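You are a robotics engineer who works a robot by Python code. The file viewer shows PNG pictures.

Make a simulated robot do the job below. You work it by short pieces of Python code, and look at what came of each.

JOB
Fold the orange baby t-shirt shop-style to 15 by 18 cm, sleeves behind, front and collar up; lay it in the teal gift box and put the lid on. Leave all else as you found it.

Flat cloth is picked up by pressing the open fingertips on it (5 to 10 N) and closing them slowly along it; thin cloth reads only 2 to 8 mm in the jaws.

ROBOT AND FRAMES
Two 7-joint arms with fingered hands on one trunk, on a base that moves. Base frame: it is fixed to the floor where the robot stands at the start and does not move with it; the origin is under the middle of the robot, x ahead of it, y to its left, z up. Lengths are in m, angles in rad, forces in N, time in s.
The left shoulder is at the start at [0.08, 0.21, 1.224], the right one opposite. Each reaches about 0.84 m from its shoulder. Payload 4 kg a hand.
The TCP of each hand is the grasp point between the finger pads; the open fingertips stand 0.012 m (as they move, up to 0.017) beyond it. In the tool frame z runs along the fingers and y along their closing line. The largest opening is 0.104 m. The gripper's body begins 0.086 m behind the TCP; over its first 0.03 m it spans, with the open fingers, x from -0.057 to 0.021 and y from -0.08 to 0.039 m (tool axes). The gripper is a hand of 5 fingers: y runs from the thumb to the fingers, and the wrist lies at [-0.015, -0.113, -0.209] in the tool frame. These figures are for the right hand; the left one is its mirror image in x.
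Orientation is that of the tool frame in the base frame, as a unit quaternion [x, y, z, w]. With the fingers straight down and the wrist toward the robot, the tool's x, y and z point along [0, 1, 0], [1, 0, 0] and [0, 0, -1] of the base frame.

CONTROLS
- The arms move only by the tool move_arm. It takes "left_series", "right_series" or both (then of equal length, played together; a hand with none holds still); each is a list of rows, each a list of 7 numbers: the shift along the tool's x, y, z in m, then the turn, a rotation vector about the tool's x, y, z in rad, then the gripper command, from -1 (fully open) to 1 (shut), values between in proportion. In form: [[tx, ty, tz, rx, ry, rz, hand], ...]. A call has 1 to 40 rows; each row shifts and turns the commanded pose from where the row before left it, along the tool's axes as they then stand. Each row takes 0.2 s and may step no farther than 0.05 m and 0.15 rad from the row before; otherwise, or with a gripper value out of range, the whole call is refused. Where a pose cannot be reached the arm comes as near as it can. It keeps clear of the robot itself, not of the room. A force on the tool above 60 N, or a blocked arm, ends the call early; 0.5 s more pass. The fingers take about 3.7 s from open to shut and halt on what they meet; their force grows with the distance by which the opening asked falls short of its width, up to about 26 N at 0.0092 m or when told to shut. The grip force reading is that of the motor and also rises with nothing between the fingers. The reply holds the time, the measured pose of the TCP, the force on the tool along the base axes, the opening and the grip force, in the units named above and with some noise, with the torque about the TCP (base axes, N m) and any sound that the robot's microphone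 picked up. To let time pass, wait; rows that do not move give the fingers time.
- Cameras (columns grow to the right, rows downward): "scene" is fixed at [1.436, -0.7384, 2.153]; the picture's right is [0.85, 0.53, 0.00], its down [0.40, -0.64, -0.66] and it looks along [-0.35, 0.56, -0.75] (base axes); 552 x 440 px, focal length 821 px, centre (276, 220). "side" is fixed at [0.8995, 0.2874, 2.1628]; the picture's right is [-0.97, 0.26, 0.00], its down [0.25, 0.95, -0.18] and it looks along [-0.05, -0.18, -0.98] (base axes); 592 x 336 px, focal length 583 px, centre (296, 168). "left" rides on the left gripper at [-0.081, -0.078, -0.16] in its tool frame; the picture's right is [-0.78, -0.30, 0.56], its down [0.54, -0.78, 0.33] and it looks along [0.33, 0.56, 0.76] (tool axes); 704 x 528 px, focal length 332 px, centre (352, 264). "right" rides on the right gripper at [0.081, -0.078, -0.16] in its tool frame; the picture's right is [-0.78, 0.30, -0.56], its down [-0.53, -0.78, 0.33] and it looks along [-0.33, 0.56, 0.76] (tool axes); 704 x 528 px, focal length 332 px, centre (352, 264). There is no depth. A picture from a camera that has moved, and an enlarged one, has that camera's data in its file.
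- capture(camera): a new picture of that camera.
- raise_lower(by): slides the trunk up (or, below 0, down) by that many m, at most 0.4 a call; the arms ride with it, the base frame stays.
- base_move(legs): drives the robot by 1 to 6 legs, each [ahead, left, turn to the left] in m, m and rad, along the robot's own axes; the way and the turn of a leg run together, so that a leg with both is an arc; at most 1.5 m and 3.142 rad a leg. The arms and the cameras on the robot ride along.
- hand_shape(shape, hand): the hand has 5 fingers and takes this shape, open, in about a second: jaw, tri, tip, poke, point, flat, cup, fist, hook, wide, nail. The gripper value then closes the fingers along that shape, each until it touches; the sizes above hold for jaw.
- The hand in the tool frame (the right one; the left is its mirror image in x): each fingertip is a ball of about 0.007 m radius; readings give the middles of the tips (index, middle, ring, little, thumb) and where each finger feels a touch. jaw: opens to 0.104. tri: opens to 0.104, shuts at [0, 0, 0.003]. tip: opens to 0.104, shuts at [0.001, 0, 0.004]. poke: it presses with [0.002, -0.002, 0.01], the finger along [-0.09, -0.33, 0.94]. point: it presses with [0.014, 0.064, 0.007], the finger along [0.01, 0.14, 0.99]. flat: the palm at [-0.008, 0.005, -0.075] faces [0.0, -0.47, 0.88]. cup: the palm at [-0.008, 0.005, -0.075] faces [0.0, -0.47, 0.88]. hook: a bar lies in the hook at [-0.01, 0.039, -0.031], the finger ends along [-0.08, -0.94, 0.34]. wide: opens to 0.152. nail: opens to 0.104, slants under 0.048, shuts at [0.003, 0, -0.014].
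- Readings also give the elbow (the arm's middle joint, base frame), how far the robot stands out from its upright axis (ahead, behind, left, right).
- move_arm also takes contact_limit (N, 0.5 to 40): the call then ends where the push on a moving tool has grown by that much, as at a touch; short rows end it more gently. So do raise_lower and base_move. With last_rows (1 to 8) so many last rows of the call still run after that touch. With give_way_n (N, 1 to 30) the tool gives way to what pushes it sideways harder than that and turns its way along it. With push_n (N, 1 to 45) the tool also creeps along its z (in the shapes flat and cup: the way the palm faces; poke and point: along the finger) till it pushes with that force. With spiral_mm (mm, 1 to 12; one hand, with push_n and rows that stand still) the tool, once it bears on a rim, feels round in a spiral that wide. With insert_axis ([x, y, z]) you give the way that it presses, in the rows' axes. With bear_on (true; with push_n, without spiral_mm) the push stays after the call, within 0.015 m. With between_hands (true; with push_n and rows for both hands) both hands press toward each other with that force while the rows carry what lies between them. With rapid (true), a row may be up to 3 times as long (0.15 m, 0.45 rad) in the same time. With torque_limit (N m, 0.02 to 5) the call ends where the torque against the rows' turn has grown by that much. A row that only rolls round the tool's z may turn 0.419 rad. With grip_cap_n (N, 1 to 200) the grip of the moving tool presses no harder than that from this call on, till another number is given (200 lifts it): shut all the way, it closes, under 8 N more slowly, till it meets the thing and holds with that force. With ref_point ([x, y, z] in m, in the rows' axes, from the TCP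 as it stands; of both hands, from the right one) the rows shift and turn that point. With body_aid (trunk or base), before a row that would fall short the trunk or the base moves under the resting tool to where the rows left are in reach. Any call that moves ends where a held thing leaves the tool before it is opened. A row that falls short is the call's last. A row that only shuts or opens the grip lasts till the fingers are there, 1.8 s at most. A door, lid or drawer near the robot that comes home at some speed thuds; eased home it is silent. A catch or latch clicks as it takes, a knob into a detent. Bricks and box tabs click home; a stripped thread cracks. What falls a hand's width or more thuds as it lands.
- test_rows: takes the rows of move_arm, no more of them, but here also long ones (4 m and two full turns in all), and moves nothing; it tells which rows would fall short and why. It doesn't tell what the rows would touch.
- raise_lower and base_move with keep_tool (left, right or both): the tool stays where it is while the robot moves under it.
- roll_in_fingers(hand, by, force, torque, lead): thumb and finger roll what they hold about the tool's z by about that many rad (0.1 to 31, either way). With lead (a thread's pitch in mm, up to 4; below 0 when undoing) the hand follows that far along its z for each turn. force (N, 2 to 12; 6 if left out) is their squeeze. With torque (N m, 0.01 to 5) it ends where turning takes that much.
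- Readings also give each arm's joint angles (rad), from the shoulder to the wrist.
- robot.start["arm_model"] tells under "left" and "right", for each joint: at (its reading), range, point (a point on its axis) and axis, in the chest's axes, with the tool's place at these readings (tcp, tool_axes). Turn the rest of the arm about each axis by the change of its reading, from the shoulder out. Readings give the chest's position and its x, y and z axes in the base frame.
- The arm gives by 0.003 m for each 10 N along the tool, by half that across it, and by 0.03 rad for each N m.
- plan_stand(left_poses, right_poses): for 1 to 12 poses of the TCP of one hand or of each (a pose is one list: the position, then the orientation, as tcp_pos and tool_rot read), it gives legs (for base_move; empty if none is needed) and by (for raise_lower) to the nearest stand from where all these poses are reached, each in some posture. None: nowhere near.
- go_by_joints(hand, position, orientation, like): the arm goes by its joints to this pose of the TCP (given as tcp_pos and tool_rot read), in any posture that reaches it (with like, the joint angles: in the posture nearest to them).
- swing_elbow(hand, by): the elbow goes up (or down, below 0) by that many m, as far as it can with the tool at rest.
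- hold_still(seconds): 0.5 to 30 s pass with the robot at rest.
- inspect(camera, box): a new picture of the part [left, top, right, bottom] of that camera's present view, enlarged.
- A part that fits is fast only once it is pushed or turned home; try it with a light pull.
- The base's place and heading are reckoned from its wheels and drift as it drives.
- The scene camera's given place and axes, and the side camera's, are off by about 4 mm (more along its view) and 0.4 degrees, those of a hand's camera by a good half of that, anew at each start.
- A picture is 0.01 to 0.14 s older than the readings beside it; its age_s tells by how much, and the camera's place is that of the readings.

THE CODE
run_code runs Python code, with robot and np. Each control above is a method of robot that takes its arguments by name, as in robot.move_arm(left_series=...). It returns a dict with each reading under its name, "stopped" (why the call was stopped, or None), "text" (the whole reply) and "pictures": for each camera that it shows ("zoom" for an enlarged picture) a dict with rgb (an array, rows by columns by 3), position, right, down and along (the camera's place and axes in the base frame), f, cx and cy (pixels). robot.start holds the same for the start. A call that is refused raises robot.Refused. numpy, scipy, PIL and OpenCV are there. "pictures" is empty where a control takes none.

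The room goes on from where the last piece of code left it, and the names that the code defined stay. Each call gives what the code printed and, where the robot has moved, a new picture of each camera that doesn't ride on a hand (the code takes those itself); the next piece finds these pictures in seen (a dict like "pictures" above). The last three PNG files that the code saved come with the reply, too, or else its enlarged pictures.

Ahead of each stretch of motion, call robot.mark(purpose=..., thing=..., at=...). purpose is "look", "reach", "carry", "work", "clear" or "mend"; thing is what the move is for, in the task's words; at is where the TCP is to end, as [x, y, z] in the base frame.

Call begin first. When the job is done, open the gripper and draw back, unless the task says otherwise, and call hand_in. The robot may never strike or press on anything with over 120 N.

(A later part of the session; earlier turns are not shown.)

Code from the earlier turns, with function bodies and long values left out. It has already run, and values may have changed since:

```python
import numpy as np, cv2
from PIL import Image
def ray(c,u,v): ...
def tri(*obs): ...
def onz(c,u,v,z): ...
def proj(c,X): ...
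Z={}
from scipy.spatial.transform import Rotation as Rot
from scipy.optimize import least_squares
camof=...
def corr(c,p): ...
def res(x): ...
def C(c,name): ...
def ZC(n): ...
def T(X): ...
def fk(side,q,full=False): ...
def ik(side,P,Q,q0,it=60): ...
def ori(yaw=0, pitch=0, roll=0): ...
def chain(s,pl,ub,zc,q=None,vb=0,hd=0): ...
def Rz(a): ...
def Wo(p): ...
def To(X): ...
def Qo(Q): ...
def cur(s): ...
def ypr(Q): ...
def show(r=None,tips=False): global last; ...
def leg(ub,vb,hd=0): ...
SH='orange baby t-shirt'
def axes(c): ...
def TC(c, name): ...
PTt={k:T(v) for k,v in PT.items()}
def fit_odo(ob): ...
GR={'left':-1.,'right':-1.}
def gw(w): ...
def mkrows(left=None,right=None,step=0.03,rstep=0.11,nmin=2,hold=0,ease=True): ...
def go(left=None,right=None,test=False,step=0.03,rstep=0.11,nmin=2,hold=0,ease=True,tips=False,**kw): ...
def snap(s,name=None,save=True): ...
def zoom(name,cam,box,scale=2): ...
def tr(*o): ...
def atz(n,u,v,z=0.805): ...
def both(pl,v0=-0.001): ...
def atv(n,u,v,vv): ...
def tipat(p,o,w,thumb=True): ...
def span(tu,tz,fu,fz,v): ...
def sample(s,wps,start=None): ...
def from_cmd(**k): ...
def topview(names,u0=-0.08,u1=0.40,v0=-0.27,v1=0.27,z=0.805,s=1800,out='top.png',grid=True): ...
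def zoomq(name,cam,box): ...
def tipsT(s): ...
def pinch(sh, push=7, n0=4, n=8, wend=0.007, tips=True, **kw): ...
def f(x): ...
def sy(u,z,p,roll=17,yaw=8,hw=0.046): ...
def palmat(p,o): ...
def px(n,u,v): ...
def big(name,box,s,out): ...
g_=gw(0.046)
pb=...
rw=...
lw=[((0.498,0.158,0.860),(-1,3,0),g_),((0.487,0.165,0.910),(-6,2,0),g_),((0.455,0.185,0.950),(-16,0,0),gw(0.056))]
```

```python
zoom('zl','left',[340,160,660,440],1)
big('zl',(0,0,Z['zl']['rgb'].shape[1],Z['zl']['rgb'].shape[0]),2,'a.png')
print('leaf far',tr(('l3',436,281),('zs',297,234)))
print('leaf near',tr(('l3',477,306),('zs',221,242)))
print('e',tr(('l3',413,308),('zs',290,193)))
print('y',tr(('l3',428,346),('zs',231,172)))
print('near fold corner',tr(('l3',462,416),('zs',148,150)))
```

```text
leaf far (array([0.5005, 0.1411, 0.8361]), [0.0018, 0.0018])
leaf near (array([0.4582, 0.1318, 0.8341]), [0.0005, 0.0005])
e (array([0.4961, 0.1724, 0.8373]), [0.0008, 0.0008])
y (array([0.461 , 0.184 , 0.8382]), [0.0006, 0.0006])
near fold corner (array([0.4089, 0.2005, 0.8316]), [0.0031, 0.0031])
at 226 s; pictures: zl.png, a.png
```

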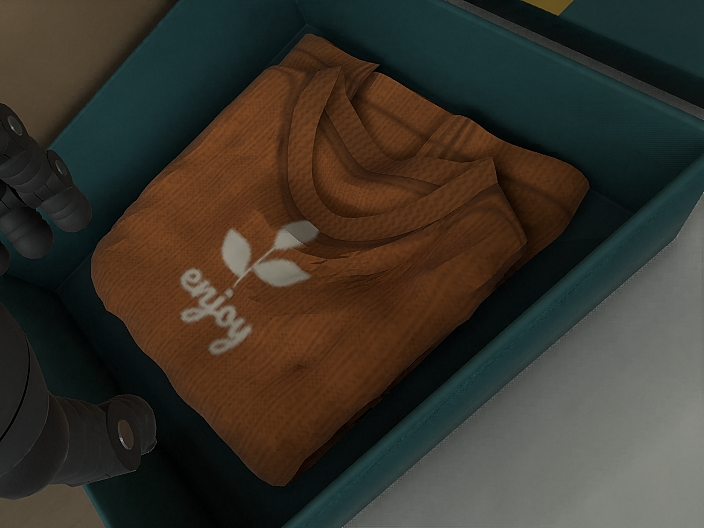

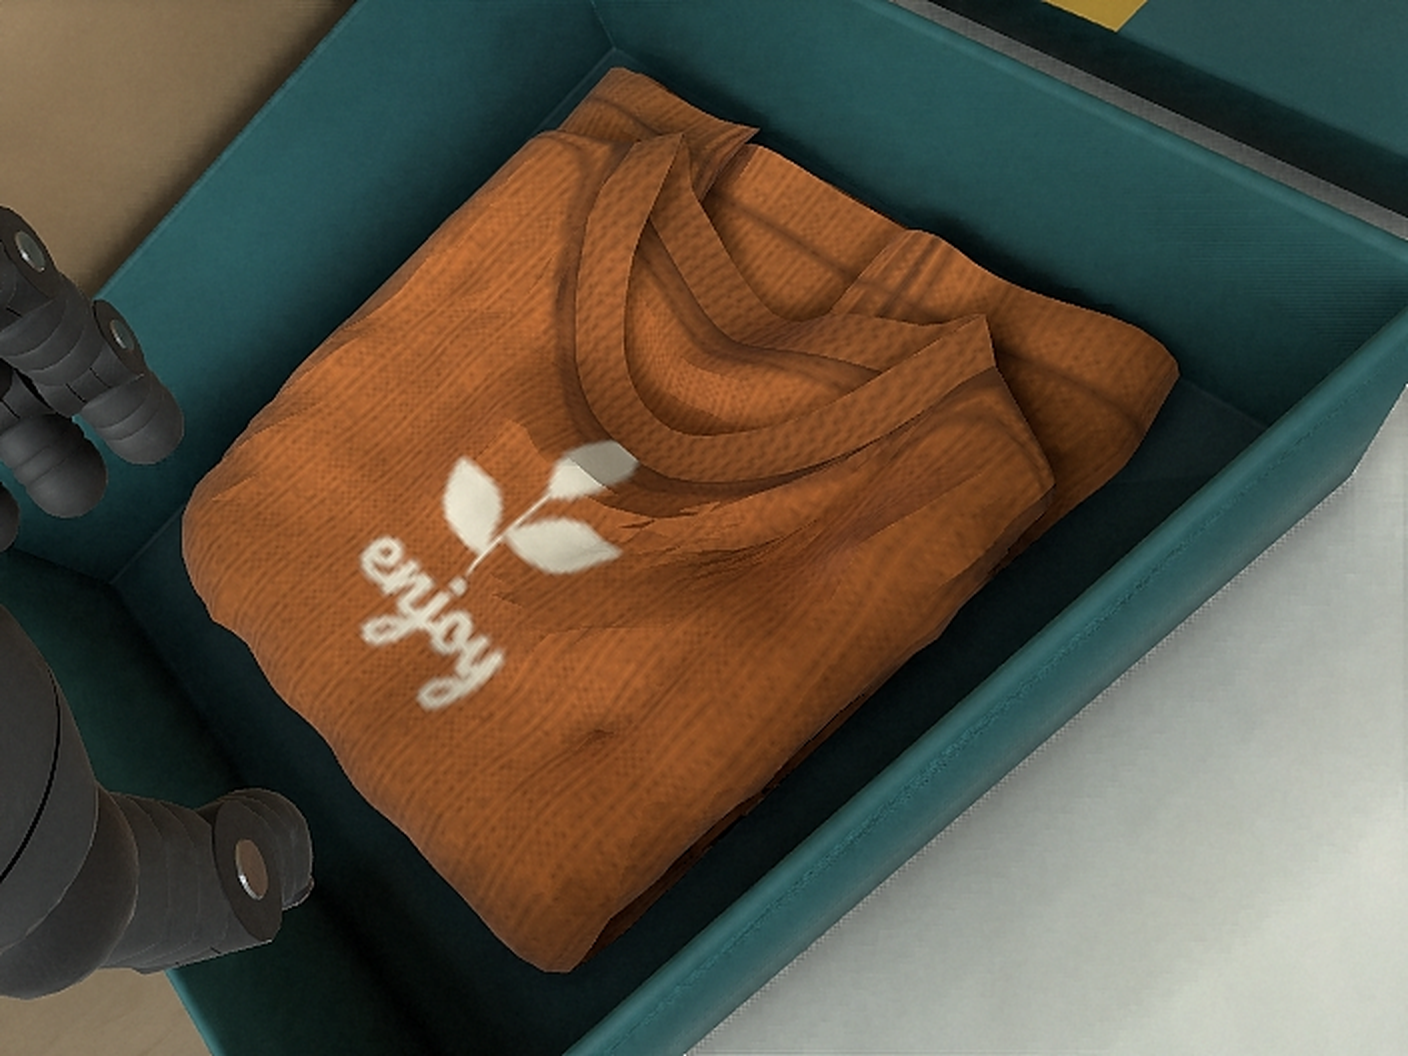

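```python
zoomq('l3_fr','left',[420,95,480,140]); zoomq('l3_nr','left',[644,210,704,255]); zoomq('l3_nl','left',[375,465,435,510]); zoomq('l3_lfl','left',[480,105,540,150])
robot.mark(purpose='reach',thing='lid of the teal gift box',at=Wo((0.476,-0.129,0.895)).tolist())
r=robot.hand_shape(shape='tri',hand='right'); show(r,True); GR['right']=-1
lw=[((0.40,0.225,0.970),(-30,0,0),gw(0.066)),((0.28,0.30,0.975),(-58,0,0),gw(0.08))]
rw=[((0.425,-0.150,0.960),(18,0,0),gw(0.09)),((0.476,-0.129,0.895),(15,0,0),gw(0.072))]
r=go(left=lw,right=rw,step=0.025,tips=True)
snap('left','l4'); snap('right','r1')
```

```text
t 226.6 stopped None | base [-0.1345  0.1041] -9.7 chest z 1.2251
  left [0.4552 0.185  0.9495] [-16.1   0.1  -0.1] F [-0.  -1.1  0.3] w 0.0553 gf 0.2 q [ 0.72  0.88 -1.1   1.66  0.56 -1.4   0.46]
      [[-0.0066, 0.0355, 0.0033], [0.0103, 0.0359, 0.0037], [0.0281, 0.0354, 0.0002], [0.0438, 0.0368, -0.0117], [0.0002, -0.0354, 0.003]]
  right [ 0.3829 -0.168   0.9869] [20.3  0.1 -0.5] F [-1.   0.5  1. ] w 0.0968 gf 0.1 q [-0.34  0.78  0.62  1.64  0.01 -1.8  -0.77]
      [[0.0088, 0.0584, 0.0036], [-0.0091, 0.0595, 0.0039], [-0.0251, -0.0061, -0.0531], [-0.0377, -0.0089, -0.0556], [0.0003, -0.0608, 0.0019]]
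t 230.2 stopped None | base [-0.1345  0.1041] -9.7 chest z 1.2245
  left [0.2793 0.2987 0.9747] [-57.9  -0.1  -0.1] F [-0.6 -0.4  2.6] w 0.0812 gf 0.1 q [ 1.49  0.73 -1.15  2.08  1.25 -1.68 -0.54]
      [[-0.0057, 0.0467, 0.0039], [0.0109, 0.0469, 0.0049], [0.028, 0.047, 0.0004], [0.0436, 0.0479, -0.0136], [-0.001, -0.0474, 0.0035]]
  right [ 0.4761 -0.1293  0.8953] [15.3 -0.   0.1] F [0.4 0.4 0.9] w 0.0697 gf 0.0 q [-0.37  0.8   0.6   1.18 -0.05 -1.33 -0.63]
      [[0.0082, 0.0426, 0.0035], [-0.0093, 0.0428, 0.005], [-0.0253, -0.0069, -0.0551], [-0.0359, -0.0077, -0.0617], [-0.0003, -0.0445, 0.003]]
   ["left joints allow a turn about the tool's z of: [3.142, -1.396]", "right joints allow a turn about the tool's z of: [2.094, -1.222]"]
at 230 s; pictures: scene, side, l4.png, r1.png
```

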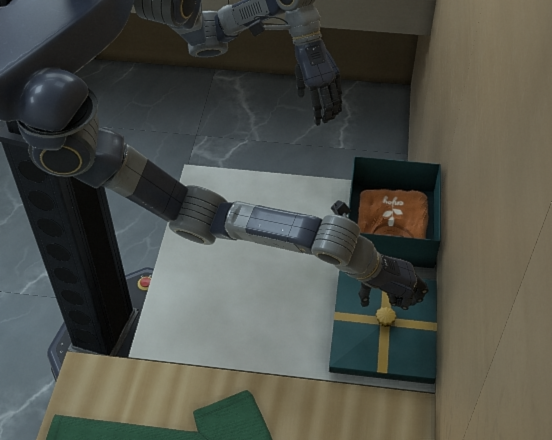

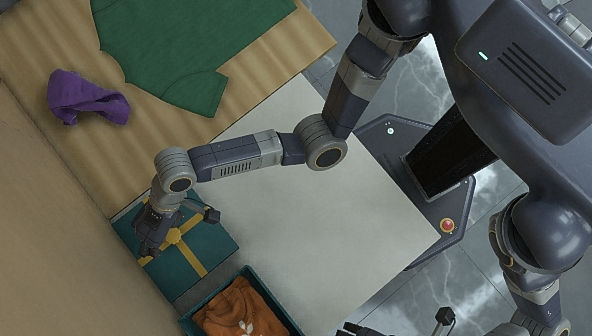

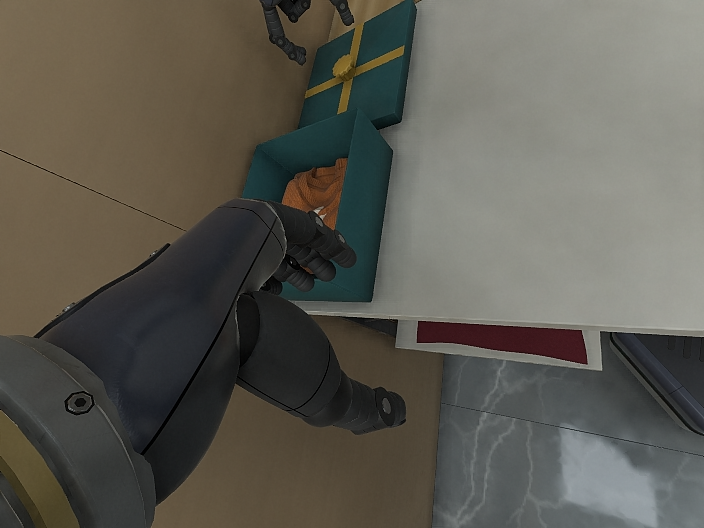

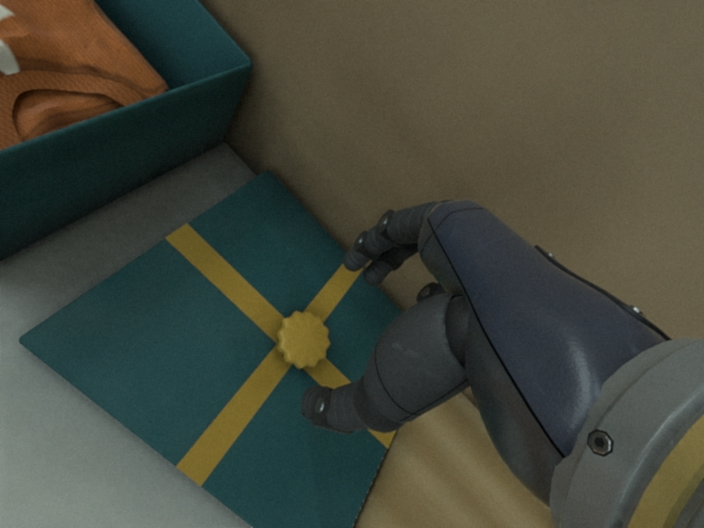

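```python
def sheet(names,out,cols=4,w=352,gain=1.6):
    ims=[]
    for n in names:
        a=np.clip(Z[n]['rgb'].astype(float)*gain,0,255).astype(np.uint8)
        s_=w/a.shape[1]; a=cv2.resize(a,(w,int(a.shape[0]*s_)),interpolation=cv2.INTER_AREA); SS[n]=s_
        cv2.putText(a,n,(3,12),0,.45,(255,255,0),1); ims.append(a)
    h=max(a.shape[0] for a in ims)
    ims=[np.pad(a,((0,h-a.shape[0]),(0,0),(0,0))) for a in ims]
    while len(ims)%cols: ims.append(np.zeros_like(ims[0]))
    Image.fromarray(np.vstack([np.hstack(ims[i:i+cols]) for i in range(0,len(ims),cols)])).save(out); print('cell',w,h)
SS={}
zoom('r1k','right',[245,295,365,385],1)
zoom('l4k','left',[280,0,440,120],1)
zoom('l4b','left',[230,90,420,232],1)
print(PTt)
```

```text
{'hemL': array([0.015 , 0.1337, 0.8046]), 'hemR': array([ 0.0172, -0.1367,  0.8054]), 'tabL': array([0.    , 0.2582, 0.8013]), 'tabR': array([ 0.    , -0.2582,  0.8013]), 'slvR_low': array([ 0.204 , -0.1709,  0.8063]), 'slvR_up': array([ 0.2786, -0.2177,  0.8056]), 'slvL_low': array([0.2028, 0.1706, 0.8079]), 'slvL_up': array([0.2755, 0.2167, 0.8073]), 'armL': array([0.2172, 0.136 , 0.8052]), 'armR': array([ 0.2199, -0.1385,  0.8022]), 'colL': array([0.3713, 0.0437, 0.8081]), 'colR': array([ 0.3721, -0.0473,  0.8042]), 'leaf': array([ 0.2863, -0.0234,  0.8085]), 'leaf2': array([0.2791, 0.0225, 0.8127]), 'lid_nl': array([ 0.3797, -0.0174,  0.8231]), 'lid_nr': array([ 0.3811, -0.2429,  0.8232]), 'lid_fr': array([ 0.5751, -0.2422,  0.8258]), 'lid_fl': array([ 0.5753, -0.0163,  0.8229]), 'bow': array([ 0.4778, -0.1294,  0.8463]), 'box_nr': array([0.3859, 0.0304, 0.8935]), 'box_fr': array([0.5719, 0.0299, 0.893 ]), 'box_nl': array([0.3861, 0.2449, 0.8914]), 'box_fl': array([0.5725, 0.2449, 0.8931]), 'boxb_nr': array([0.3862, 0.03  , 0.8013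]), 'shL': array([0.335 , 0.1146, 0.8052]), 'shR': array([ 0.3368, -0.1119,  0.8054]), 'lidb_nl': array([ 0.3797, -0.0174,  0.8015])}
at 230 s; pictures: r1k.png, l4k.png, l4b.png
```

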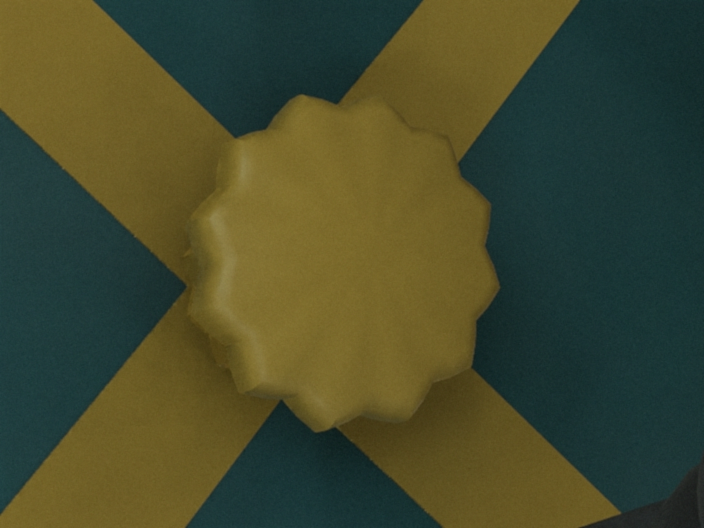

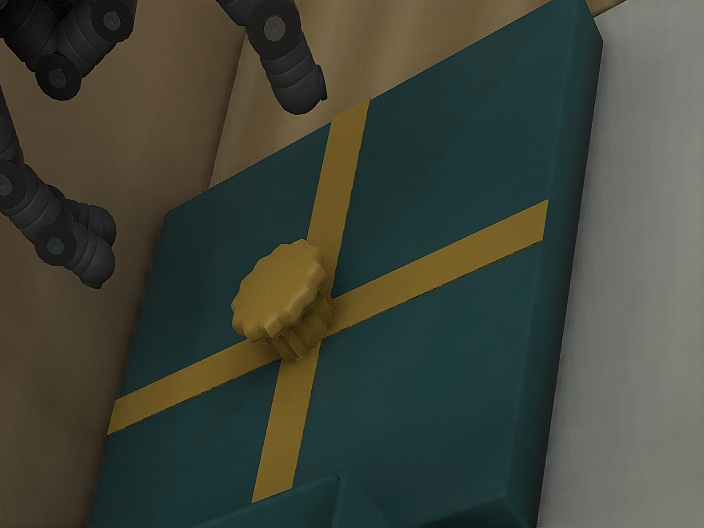

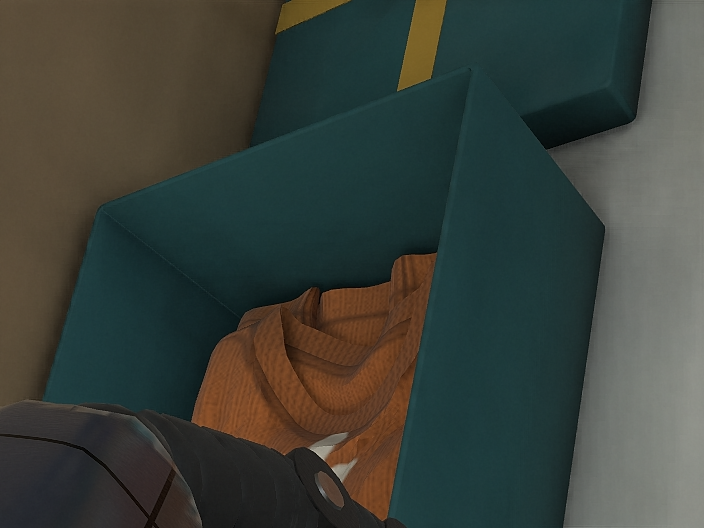

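```python
print('cap centre',tr(('r1k',360,255),('l4k',277,284)))
print('cap centre r0/r1',tr(('r1k',360,255),('r0',297,264)))
for a_,b_ in [(499,287),(301,96),(321,431),(215,250),(470,365),(236,140)]: print(atz('r1k',a_,b_,0.843))
# ribbon ends (corners) in r1 and l4k
print('rib near L',tr(('r1',178,466),('l4k',545,240)), 'rib near R',tr(('r1',201,485),('l4k',548,200)))
for nm,pts in [('r1',[(166,238),(187,223),(178,466),(201,485),(390,448),(20,340),(270,171)]),('r0',[(215,193),(229,186),(214,323),(224,336),(335,223),(343,234),(349,351),(357,341),(134,240),(281,160),(293,415),(391,300)])]:
    for a_,b_ in pts: print(nm,(a_,b_),atz(nm,a_,b_,0.8231))
c=TC(Z['l4k'],'left')
im=np.clip(Z['l4k']['rgb']*1.6,0,255).astype(np.uint8).copy(); im=cv2.resize(im,None,fx=2,fy=2,interpolation=cv2.INTER_CUBIC)
k0=tr(('r1k',360,255),('l4k',277,284))[0]
for rad,z_,col in [(0.02,0.843,(255,0,0)),(0.02,0.838,(0,255,0)),(0.013,0.8231,(0,0,255))]:
    pts=np.array([proj(c,[k0[0]+rad*np.cos(a),k0[1]+rad*np.sin(a),z_])*2 for a in np.linspace(0,6.283,40)]).astype(np.int32)
    cv2.polylines(im,[pts],True,col,1)
Image.fromarray(im[380:800,380:800]).resize((840,840),Image.LANCZOS).save('a.png')
```

```text
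cap centre (array([ 0.4765, -0.1292,  0.8458]), [0.0006, 0.0006])
cap centre r0/r1 (array([ 0.4761, -0.1284,  0.8473]), [0.0003, 0.0003])
[ 0.4881 -0.1464  0.843 ]
[ 0.4876 -0.1118  0.843 ]
[ 0.4597 -0.1387  0.843 ]
[ 0.4664 -0.1158  0.843 ]
[ 0.4781 -0.149   0.843 ]
[ 0.4777 -0.1093  0.843 ]
rib near L (array([ 0.3795, -0.1219,  0.8234]), [0.0009, 0.0009]) rib near R (array([ 0.3796, -0.1386,  0.8247]), [0.0006, 0.0006])
r1 (166, 238) [ 0.4687 -0.0165  0.8231]
r1 (187, 223) [ 0.4867 -0.016   0.8231]
r1 (178, 466) [ 0.3802 -0.1215  0.8231]
r1 (201, 485) [ 0.38   -0.1387  0.8231]
r1 (390, 448) [ 0.4707 -0.2446  0.8231]
r1 (20, 340) [ 0.38   -0.0182  0.8231]
r1 (270, 171) [ 0.5745 -0.0184  0.8231]
r0 (215, 193) [ 0.4696 -0.0165  0.8231]
r0 (229, 186) [ 0.4885 -0.0166  0.8231]
r0 (214, 323) [ 0.3805 -0.1215  0.8231]
r0 (224, 336) [ 0.3794 -0.1366  0.8231]
r0 (335, 223) [ 0.5772 -0.12    0.8231]
r0 (343, 234) [ 0.5761 -0.1377  0.8231]
r0 (349, 351) [ 0.4703 -0.243   0.8231]
r0 (357, 341) [ 0.4872 -0.2433  0.8231]
r0 (134, 240) [ 0.3772 -0.0213  0.8231]
r0 (281, 160) [ 0.5721 -0.0168  0.8231]
r0 (293, 415) [ 0.3779 -0.2374  0.8231]
r0 (391, 300) [ 0.5696 -0.2462  0.8231]
at 230 s; pictures: a.png
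```

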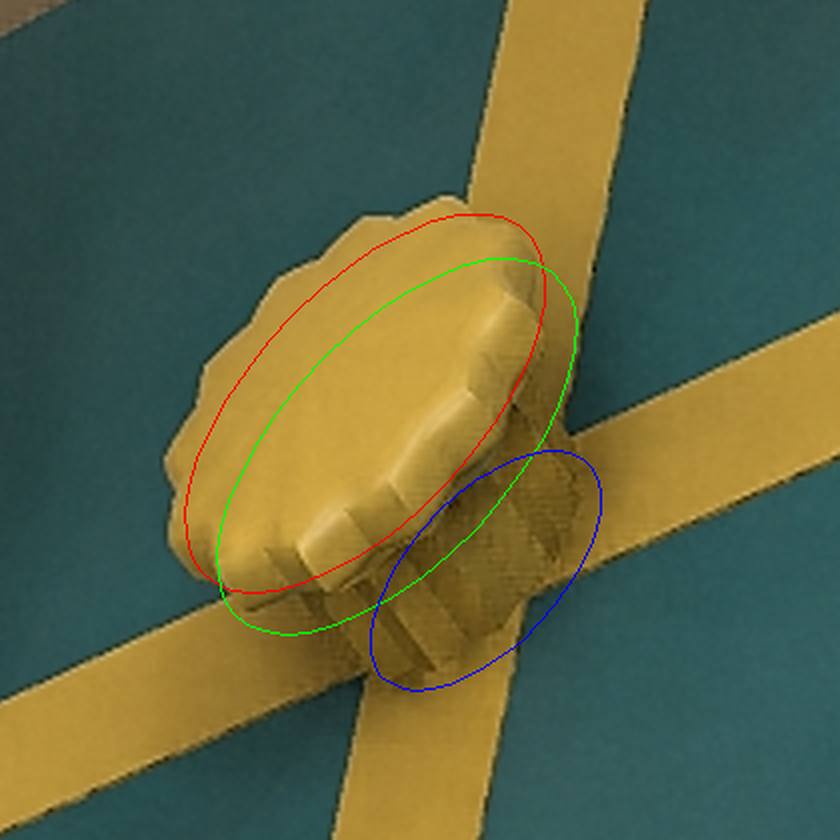

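```python
kp=(0.4775,-0.1293,0.837)
robot.mark(purpose='reach',thing='lid of the teal gift box',at=Wo(kp).tolist())
r=go(right=[((0.477,-0.1293,0.865),(15,0,0),gw(0.060)),(kp,(15,0,0),gw(0.052))],step=0.014,tips=True)
snap('right','r2',save=False)
r=robot.move_arm(right_series=[[0,0,0,0,0,0,1.0],[0,0,0,0,0,0,1.0]],grip_cap_n=16); GR['right']=1.0; show(r,True)
print(tipsT('right'))
snap('right','r3'); zoom('l5k','left',[280,0,440,120],1)
```

```text
t 231.7 stopped None | base [-0.1345  0.1041] -9.7 chest z 1.2245
  left [0.2794 0.2985 0.9747] [-57.9  -0.1  -0.1] F [-0.6 -0.3  2.5] w 0.0812 gf 0.1 q [ 1.49  0.73 -1.15  2.08  1.25 -1.68 -0.54]
      [[-0.0057, 0.0467, 0.0039], [0.0109, 0.0469, 0.0049], [0.028, 0.047, 0.0004], [0.0436, 0.0479, -0.0136], [-0.001, -0.0474, 0.0035]]
  right [ 0.4778 -0.1299  0.8373] [14.8  0.2  0.1] F [-1.1 -0.8 -2.4] w 0.052 gf 0.1 q [-0.36  0.73  0.6   1.08 -0.01 -1.17 -0.65]
      [[0.0081, 0.0322, 0.0039], [-0.009, 0.0328, 0.0037], [-0.025, -0.0074, -0.0561], [-0.0368, -0.008, -0.062], [-0.0003, -0.0329, 0.0024]]
   ["right joints allow a turn about the tool's z of: [1.92, -1.047]"]
t 233.8 stopped None | base [-0.1345  0.1041] -9.7 chest z 1.2245
  left [0.2794 0.2986 0.9747] [-57.9  -0.1  -0.1] F [-0.6 -0.3  2.5] w 0.0812 gf 0.0 q [ 1.49  0.73 -1.15  2.08  1.25 -1.68 -0.54]
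      [[-0.0057, 0.0467, 0.0039], [0.0109, 0.0469, 0.0049], [0.028, 0.047, 0.0004], [0.0436, 0.0479, -0.0136], [-0.001, -0.0474, 0.0035]]
  right [ 0.4779 -0.1295  0.8372] [14.8  0.3 -0. ] F [-1.2 -0.8 -2.3] w 0.025 gf 16.0 q [-0.36  0.73  0.6   1.08 -0.01 -1.17 -0.65]
      [[0.0095, 0.0182, 0.0039], [-0.0093, 0.0163, 0.0032], [-0.0252, -0.0071, -0.0625], [-0.0367, -0.0062, -0.0685], [0.0007, -0.0193, 0.0023]]
   ['left_mean force: [-0.42, -0.58, 2.47]', 'right_mean force: [-0.74, -1.15, -2.35]', 'right_touch: [[0.0088, 0.019, -0.0029], [-0.0067, 0.013, 0.0026], -, -, [-0.0005, -0.0181, -0.0034]]', "right joints allow a turn about the tool's z of: [1.92, -1.047]"]
[[ 0.493  -0.1156  0.8334]
 [ 0.496  -0.1343  0.8341]
 [ 0.4772 -0.1557  0.8997]
 [ 0.481  -0.1666  0.9057]
 [ 0.459  -0.1337  0.8348]]
at 234 s; pictures: scene, side, r3.png, l5k.png
```

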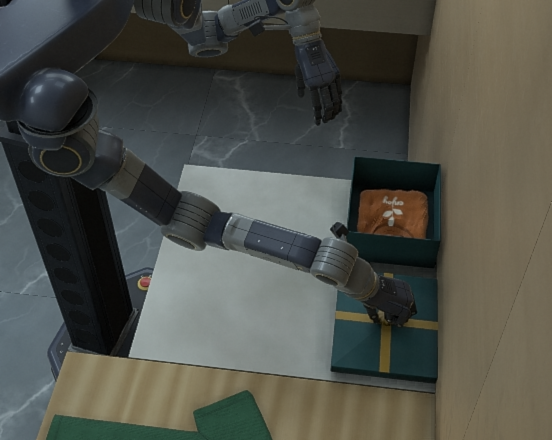

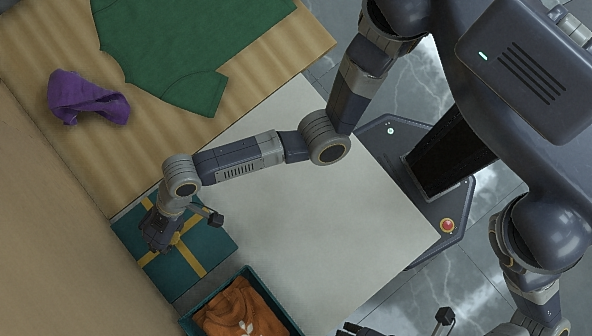

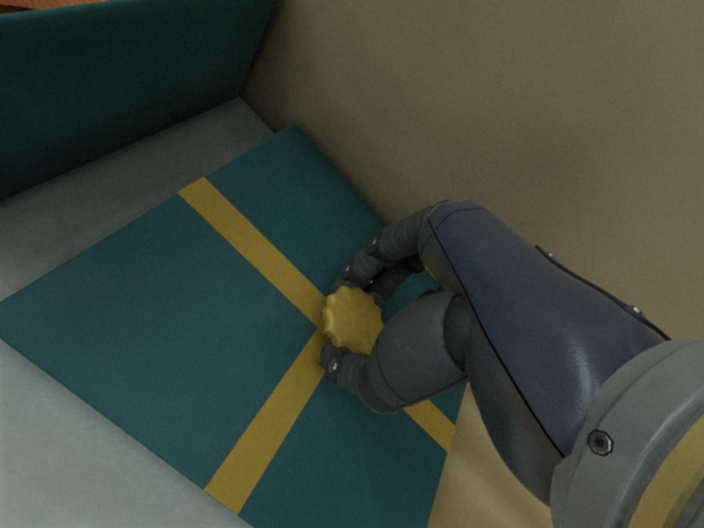

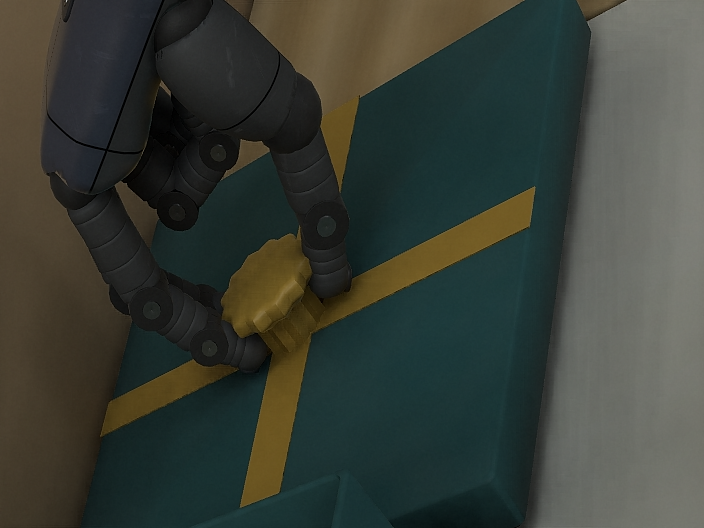

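```python
snap('left','l5',save=False)
cw=[((0.474,-0.1293,0.858),(15,0,0)),((0.468,-0.122,0.920),(15,0,0)),((0.467,-0.088,0.962),(15,0,0)),((0.467,0.04,0.970),(15,0,0)),((0.469,0.137,0.955),(15,0,0))]
go(right=cw,test=True,step=0.022)
robot.mark(purpose='carry',thing='lid of the teal gift box',at=Wo(cw[-1][0]).tolist())
r=go(right=cw,step=0.022,hold=2,tips=True)
snap('right','r4'); snap('left','l6'); zoom('zs','scene',[325,110,475,280],1)
```

```text
20 rows every row is in reach
right fingertips at the last pose, as now bent (base frame): [[1.037, 0.384, 0.95], [1.047, 0.368, 0.951], [1.038, 0.342, 1.017], [1.045, 0.333, 1.022], [1.013, 0.353, 0.952]]
t 238.6 stopped None | base [-0.1345  0.1041] -9.7 chest z 1.2248
  left [0.2794 0.2987 0.9746] [-57.9  -0.1  -0.1] F [-0.7 -0.3  2.7] w 0.0812 gf 0.0 q [ 1.49  0.73 -1.15  2.08  1.25 -1.68 -0.54]
      [[-0.0057, 0.0467, 0.0039], [0.0109, 0.0469, 0.0049], [0.028, 0.047, 0.0004], [0.0436, 0.0479, -0.0136], [-0.001, -0.0474, 0.0035]]
  right [0.469  0.1376 0.9541] [14.8 -0.   0. ] F [-0.7 -0.  -2.9] w 0.0245 gf 16.7 q [-0.82  0.96  0.43  1.05 -0.37 -1.3  -0.01]
      [[0.0091, 0.017, 0.0032], [-0.0091, 0.0152, 0.0031], [-0.0247, -0.0035, -0.0656], [-0.0374, -0.0062, -0.0705], [0.0013, -0.0192, 0.0019]]
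   ['left_mean force: [-0.46, -0.52, 2.57]', 'right_mean force: [-0.74, -0.14, -3.0]', 'right_touch: [[0.0082, 0.0178, -0.0016], [-0.0065, 0.0118, 0.0023], -, -, [0.0022, -0.018, -0.003]]', "right joints allow a turn about the tool's z of: [1.222, -1.222]"]
at 239 s; pictures: scene, side, r4.png, l6.png, zs.png
```

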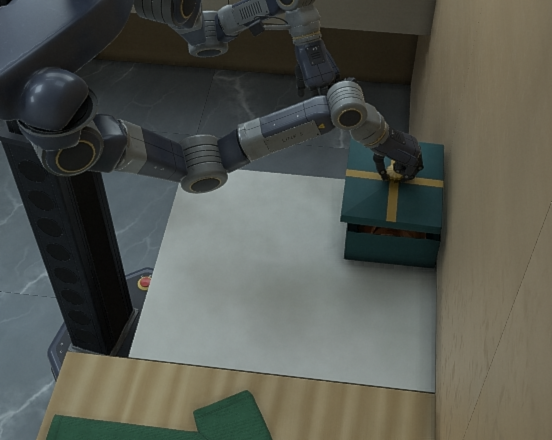

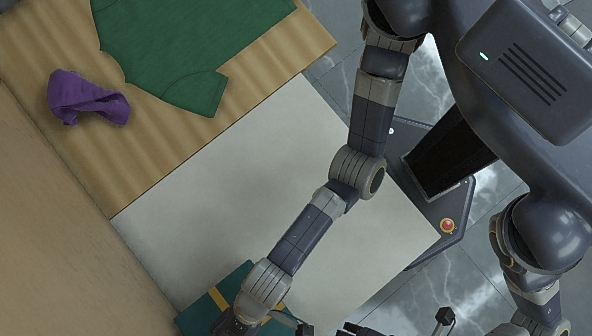

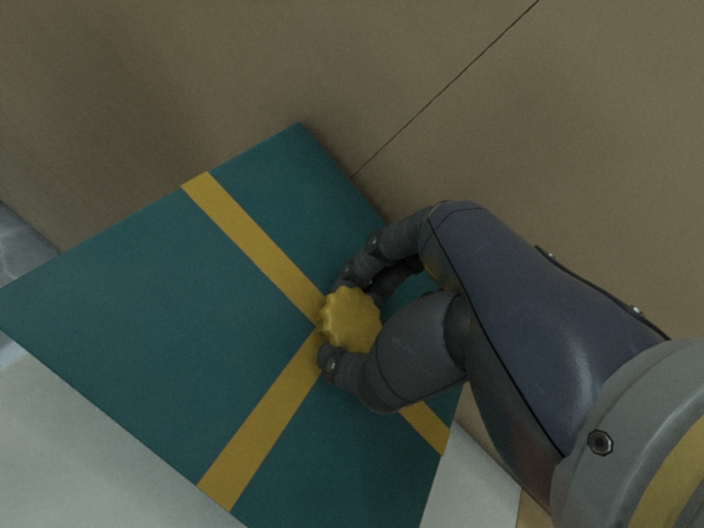

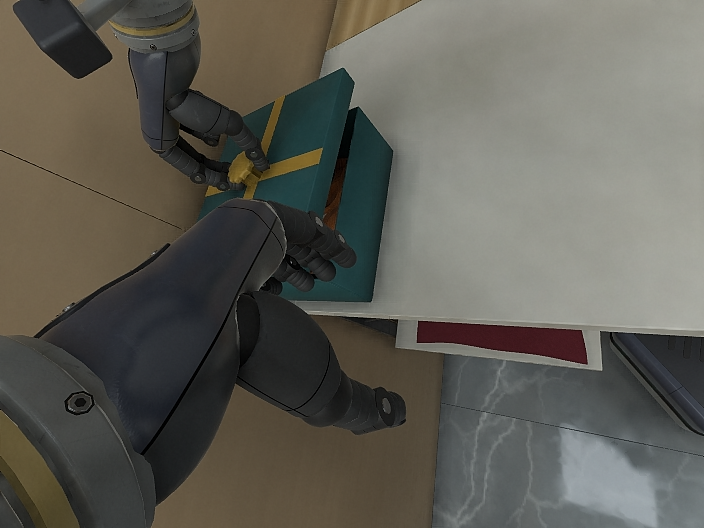

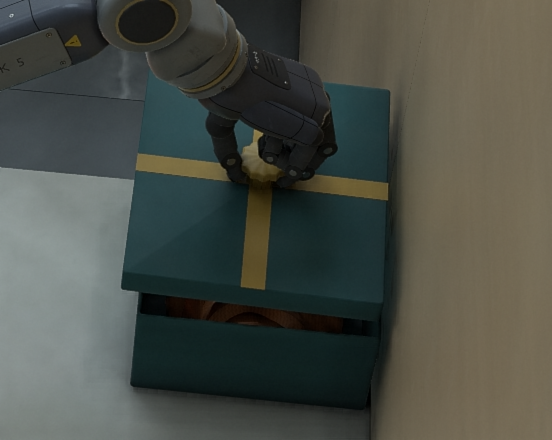

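```python
zoom('l6a','left',[270,55,410,160],1)
zoom('l6b','left',[190,125,350,245],1)
zoom('l6c','left',[260,200,400,305],1)
zoomq('s6','scene',[330,135,460,275])
zoomq('d6','side',[160,245,320,336])
```

```text
at 239 s; pictures: l6a.png, l6b.png, l6c.png
```

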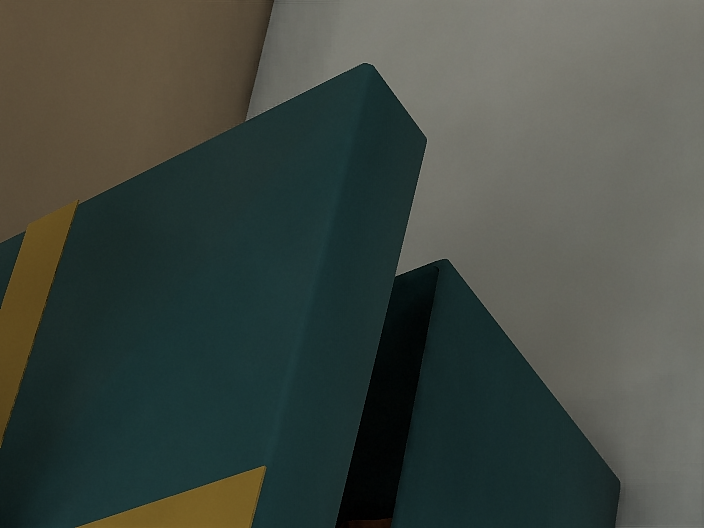

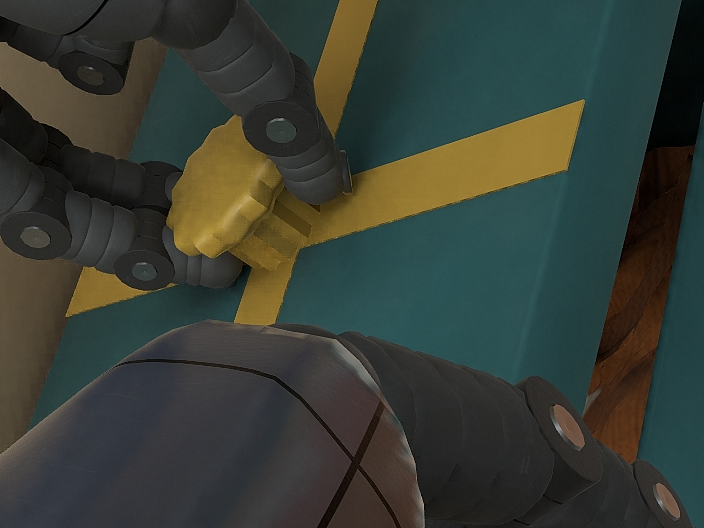

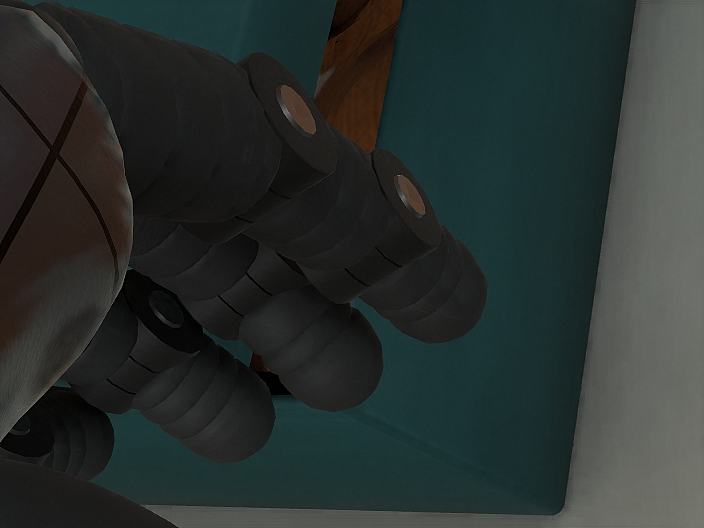

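```python
for n,o_ in [('s6','a.png'),('d6','b.png'),('r4','c.png')]:
    big(n,(0,0,Z[n]['rgb'].shape[1],Z[n]['rgb'].shape[0]),2,o_)
```

```text
at 239 s; pictures: a.png, b.png, c.png
```

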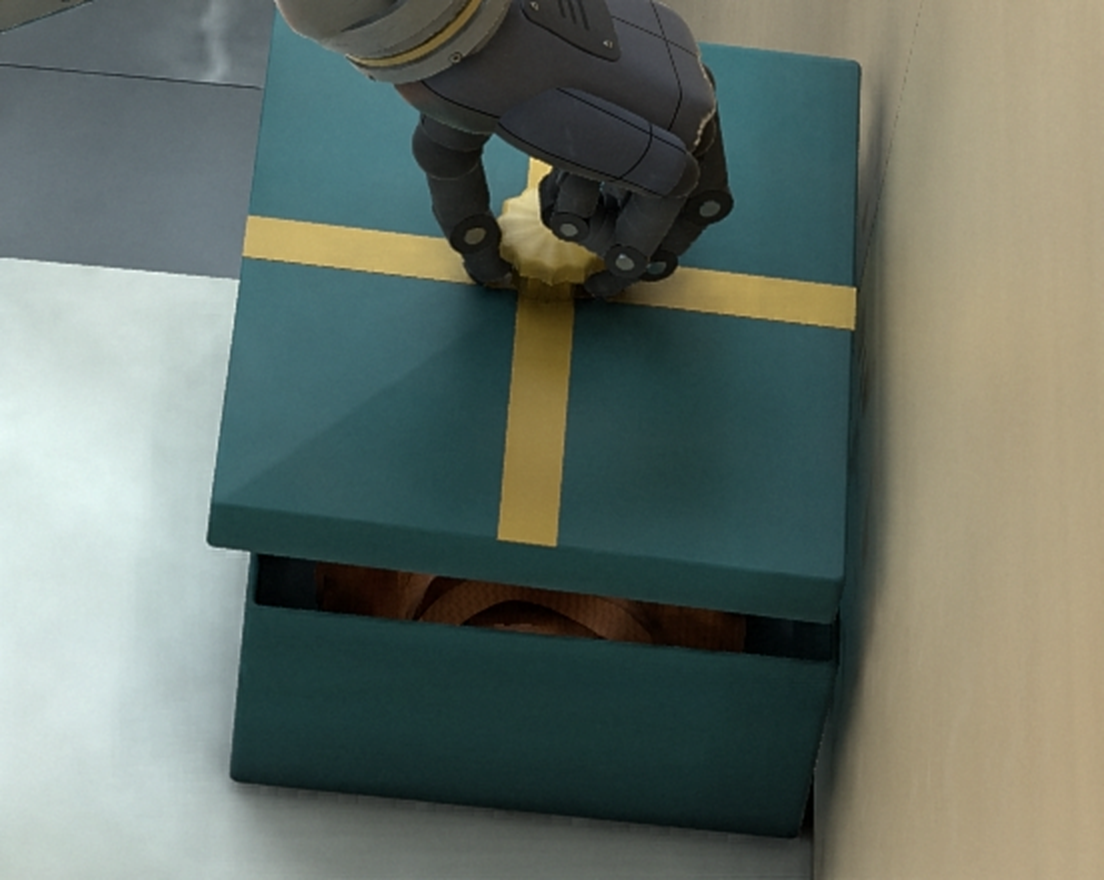

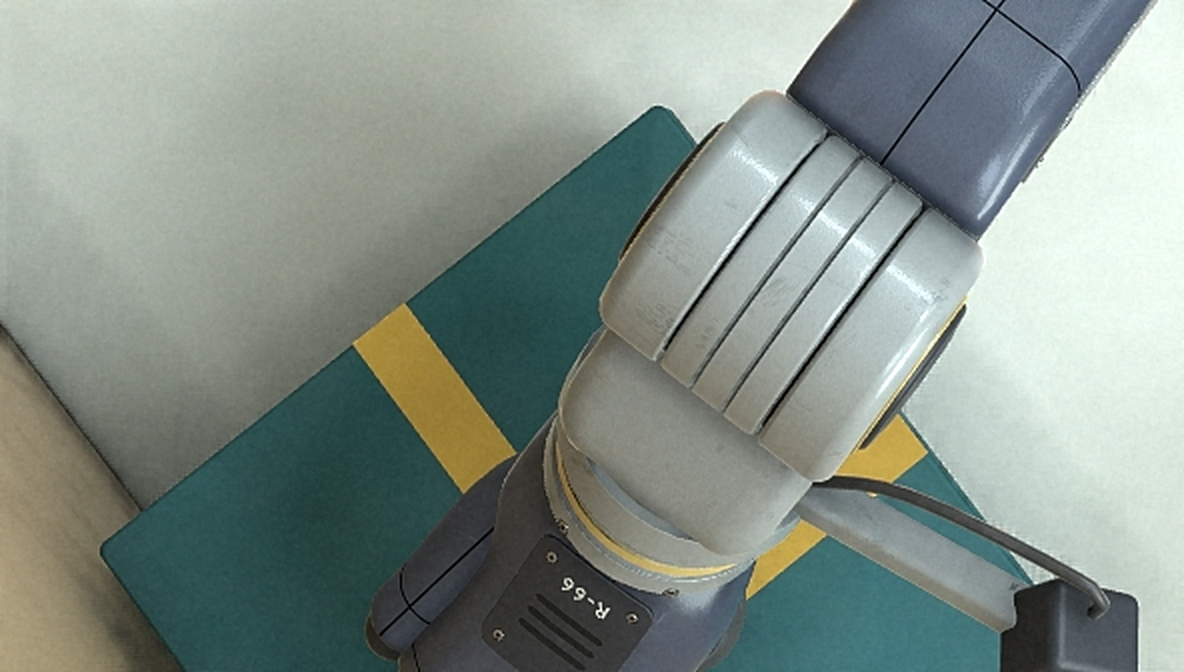

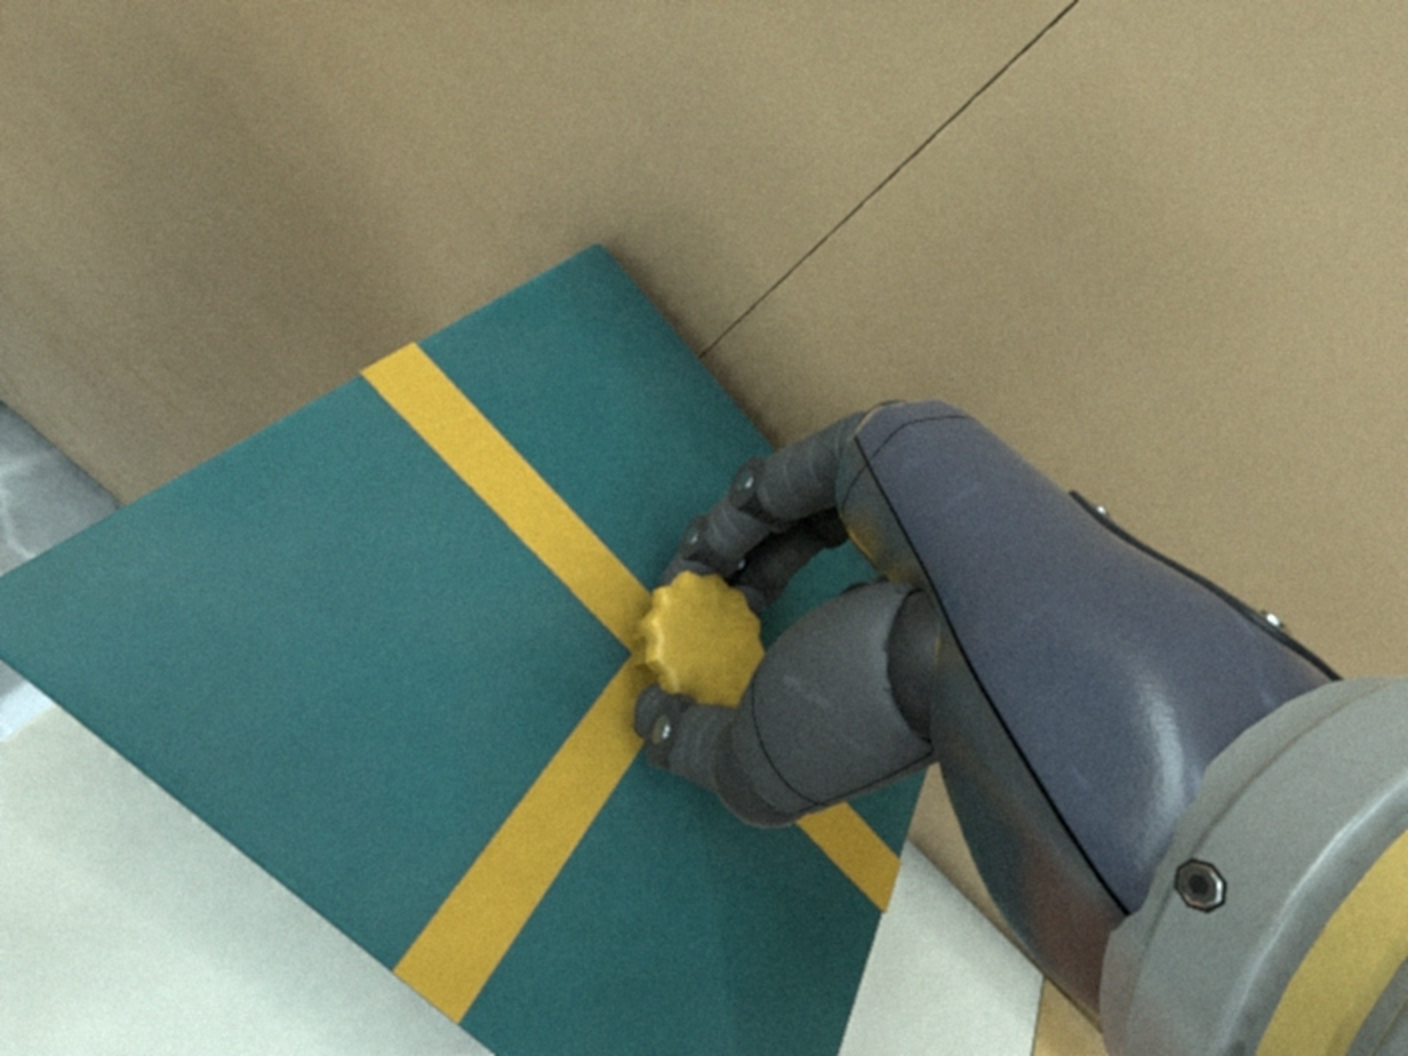

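```python
zoomq('sbox','scene',[345,150,450,270])
h2=lambda a,b:((a+.5)/2-.5,(b+.5)/2-.5)
OB=[] # (pic, group, body, key, x, y, sigma mm)
def add(pic,grp,body,d,half=False,sg=None):
    for k_,(a,b) in d.items():
        if half: a,b=h2(a,b)
        OB.append((pic,grp,body,k_,a,b,sg or (0.35 if len(k_)==2 and body!='box' else 0.8)))
add('s6','scene','now',dict(nL=(247,215),nR=(243,256),fL=(856,288),fR=(855,330),rN=(498,539),rF=(557,546),Bnr=(207,546),Tfl=(861,61)),True)
add('s6','scene','box',dict(Bnr=(229,781),Bfr=(799,839),Tfr=(838,662)),True)
add('sbox','scene','box',dict(Tnl=(119,25),Tfl=(436,52),Tnr=(87,298),Tfr=(434,333)))
add('d6','side','now',dict(rN=(405,303),rF=(353,344),nL=(928,451),Tnr=(658,101),Tfr=(97,551)),True)
add('r4','r4','now',dict(lN=(360,373),lF=(414,343),nL=(393,971),nR=(457,1023),rN=(885,912),rF=(901,862)),True)
add('l6a','l4','now',dict(rN=(78,200),rF=(28,224),nR=(265,466),Bnr=(428,139),Tnr=(371,61)))
add('l6a','l4','box',dict(Tnr=(447,257),Bnr=(621,482)))
add('l6b','l4','now',dict(nR=(584,100),nL=(568,169),fL=(66,317)))
add('l6c','l4','box',dict(Bnl=(566,516)))
add('l4b','l4','box',dict(Tfr=(99,206),Bnr=(606,228)))
add('l4b','l4','shelf',dict(Bnl=(637,121),fL=(276,33)))
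add('l4k','l4','shelf',dict(nL=(545,240),nR=(548,200),fL=(107,434),fR=(115,401),rN=(370,99),rF=(332,122)))
add('r1','r1','shelf',dict(lN=(166,238),lF=(187,223),nL=(178,466),nR=(201,485),rN=(390,448)),sg=0.8)
add('r1','r1','box',dict(Tfr=(252,63)),sg=1.2)
add('r0','r0','shelf',dict(lN=(215,193),lF=(229,186),nL=(214,323),nR=(224,336),fL=(335,223),fR=(343,234),rN=(349,351),rF=(357,341)),sg=1.0)
add('r0','r0','box',dict(Tnr=(103,140),Tfr=(277,90),Bnr=(104,200)),sg=1.5)
add('l3','l3','box',dict(Tfr=(450,114),Tnr=(703,232),Tnl=(404,498)),sg=1.2)
def feat(k_,A,B,h,w):
    if len(k_)==3: return np.array([A*(1 if k_[1]=='f' else -1),B*(1 if k_[2]=='l' else -1),0 if k_[0]=='T' else -h])
    return np.array({'nL':(-A,w,0),'nR':(-A,-w,0),'fL':(A,w,0),'fR':(A,-w,0),'lN':(-w,B,0),'lF':(w,B,0),'rN':(-w,-B,0),'rF':(w,-B,0)}[k_],float)
CT={}
def bundle(nows=('now',),verbose=True,boxes=('box',)):
    for o_ in OB:
        if o_[0] not in CT: CT[o_[0]]=TC(Z[o_[0]],camof[o_[0]])
    grps=sorted({o_[1] for o_ in OB if o_[1] not in('scene','side')}); camsl=['scene','side','left','right']
    x0=dict(dim=[0.0975,0.113,0.022,0.009,0.093,0.1075,0.092],shelf=[0.478,-0.1295,0])
    for b_ in boxes: x0[b_]=[0.479,0.137,0]
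    for n_ in nows: x0[n_]=[0.47,0.137,0.93,0,0,0]
    for c_ in camsl: x0['c'+c_]=[0]*6
    for g in grps: x0['g'+g]=[0]*6
    keys=list(x0); idx=np.cumsum([0]+[len(x0[k_]) for k_ in keys])
    un=lambda x:{k_:x[idx[i]:idx[i+1]] for i,k_ in enumerate(keys)}
    def cam(P,pic,grp):
        c=dict(CT[pic]);cn=camof[pic]
        base=np.array([c['right'],c['down'],c['along']]).T
        if cn in('left','right'):
            d=P['c'+cn]; full=TC(Z[FULL[grp]],cn); Mx=np.array([full['right'],full['down'],full['along']]).T
            Rw=Rot.from_rotvec(Mx@d[3:]+P['g'+grp][3:]).as_matrix(); c['position']=c['position']+Mx@d[:3]+P['g'+grp][:3]
        else:
            d=P['c'+cn]; Rw=Rot.from_rotvec(d[3:]).as_matrix(); c['position']=c['position']+d[:3]
        c['right'],c['down'],c['along']=(Rw@base).T; return c
    def pt(P,body,k_):
        A,B,h,w,a,b,H=P['dim']
        if body in boxes: return Rz(P[body][2])@feat(k_,a,b,H,0)+[P[body][0],P[body][1],0.8013+H]
        if body=='shelf': return Rz(P['shelf'][2])@feat(k_,A,B,h,w)+[P['shelf'][0],P['shelf'][1],0.8013+h]
        return Rot.from_rotvec(P[body][3:]).apply(feat(k_,A,B,h,w))+P[body][:3]
    def f_(x):
        P=un(x);o=[];cc={}
        for pic,grp,body,k_,a,b,sg in OB:
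            if pic not in cc: cc[pic]=cam(P,pic,grp)
            c=cc[pic];X=pt(P,body,k_)
            o+=list((proj(c,X)-[a+.5,b+.5])*((X-c['position'])@c['along'])/c['f']*1000/sg)
        for c_ in camsl: o+=list(P['c'+c_]/np.array([.004]*3+[.004]*3 if c_ in('scene','side') else [.002]*3+[.004]*3))
        for g in grps: o+=list(P['g'+g]/np.array([.0008]*3+[.002]*3))
        return np.array(o)
    s_=least_squares(f_,np.concatenate([np.array(x0[k_],float) for k_ in keys]),x_scale=.01,loss='soft_l1',f_scale=2)
    P=un(s_.x); sd=un(np.sqrt(np.diag(np.linalg.inv(s_.jac.T@s_.jac))))
    if verbose:
        for i,o_ in enumerate(OB):
            e=s_.fun[2*i:2*i+2]*o_[6]
            if np.linalg.norm(e)>1.2: print(o_[:4],np.round(e,1))
        for k_ in keys: print(k_,np.round(P[k_],4),'+-',np.round(sd[k_],4) if k_[0] not in 'cg' else '')
    return P,cam,pt
FULL={'r4':'r4','r1':'r1','r0':'r0','l3':'l3','l4':'l4'}
PB,camB,ptB=bundle()
print('lid tilt deg',np.degrees(PB['now'][3:]),'box yaw',np.degrees(PB['box'][2]))
```

```text
('s6', 'scene', 'box', 'Tfr') [-0.   1.3]
('sbox', 'scene', 'box', 'Tnl') [-1.2 -1.3]
('l6a', 'l4', 'now', 'Bnr') [ 0.8 -0.9]
('l6a', 'l4', 'now', 'Tnr') [ 0.3 -1.5]
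('r1', 'r1', 'shelf', 'rN') [-1.2 -0.4]
('r1', 'r1', 'box', 'Tfr') [ 1.2 -0.5]
('r0', 'r0', 'shelf', 'lF') [-1.2  0.4]
('r0', 'r0', 'shelf', 'nR') [2.2 1.2]
('r0', 'r0', 'box', 'Tnr') [-0.2  1.2]
('r0', 'r0', 'box', 'Tfr') [ 1.8 -1.4]
('r0', 'r0', 'box', 'Bnr') [-1.2  0.4]
dim [0.0985 0.1131 0.022  0.009  0.0933 0.1076 0.0899] +- [0.0002 0.0003 0.0005 0.0001 0.0003 0.0004 0.0006]
shelf [ 0.4769 -0.1306  0.007 ] +- [0.0015 0.0014 0.0026]
box [0.4773 0.1371 0.0038] +- [0.0013 0.0013 0.0028]
now [ 0.4699  0.1383  0.9439  0.0294  0.0239 -0.0091] +- [0.0013 0.0013 0.0005 0.0024 0.0023 0.002 ]
cscene [ 0.0027  0.0019 -0.0018 -0.0008  0.0014  0.0025] +- 
cside [-0.0009  0.0004 -0.0001  0.0004  0.001  -0.001 ] +- 
cleft [-0.0006  0.0011  0.0006  0.0019  0.0038 -0.0008] +- 
cright [ 0.0004  0.0013 -0.0009  0.0006 -0.0009 -0.0017] +- 
gl3 [-0.0001  0.      0.     -0.     -0.     -0.0001] +- 
gl4 [ 0.0002  0.0001 -0.0001 -0.0005  0.0008 -0.0003] +- 
gr0 [-0.0004 -0.0003  0.0001 -0.0005  0.0003  0.0011] +- 
gr1 [-0.0002 -0.0001 -0.0003  0.0007  0.0004 -0.0006] +- 
gr4 [ 0.0004  0.0002  0.0003 -0.0003 -0.0007  0.0001] +- 
lid tilt deg [ 1.6826  1.368  -0.5207] box yaw 0.2153545470390096
at 239 s; pictures: 421_zoom.png
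```

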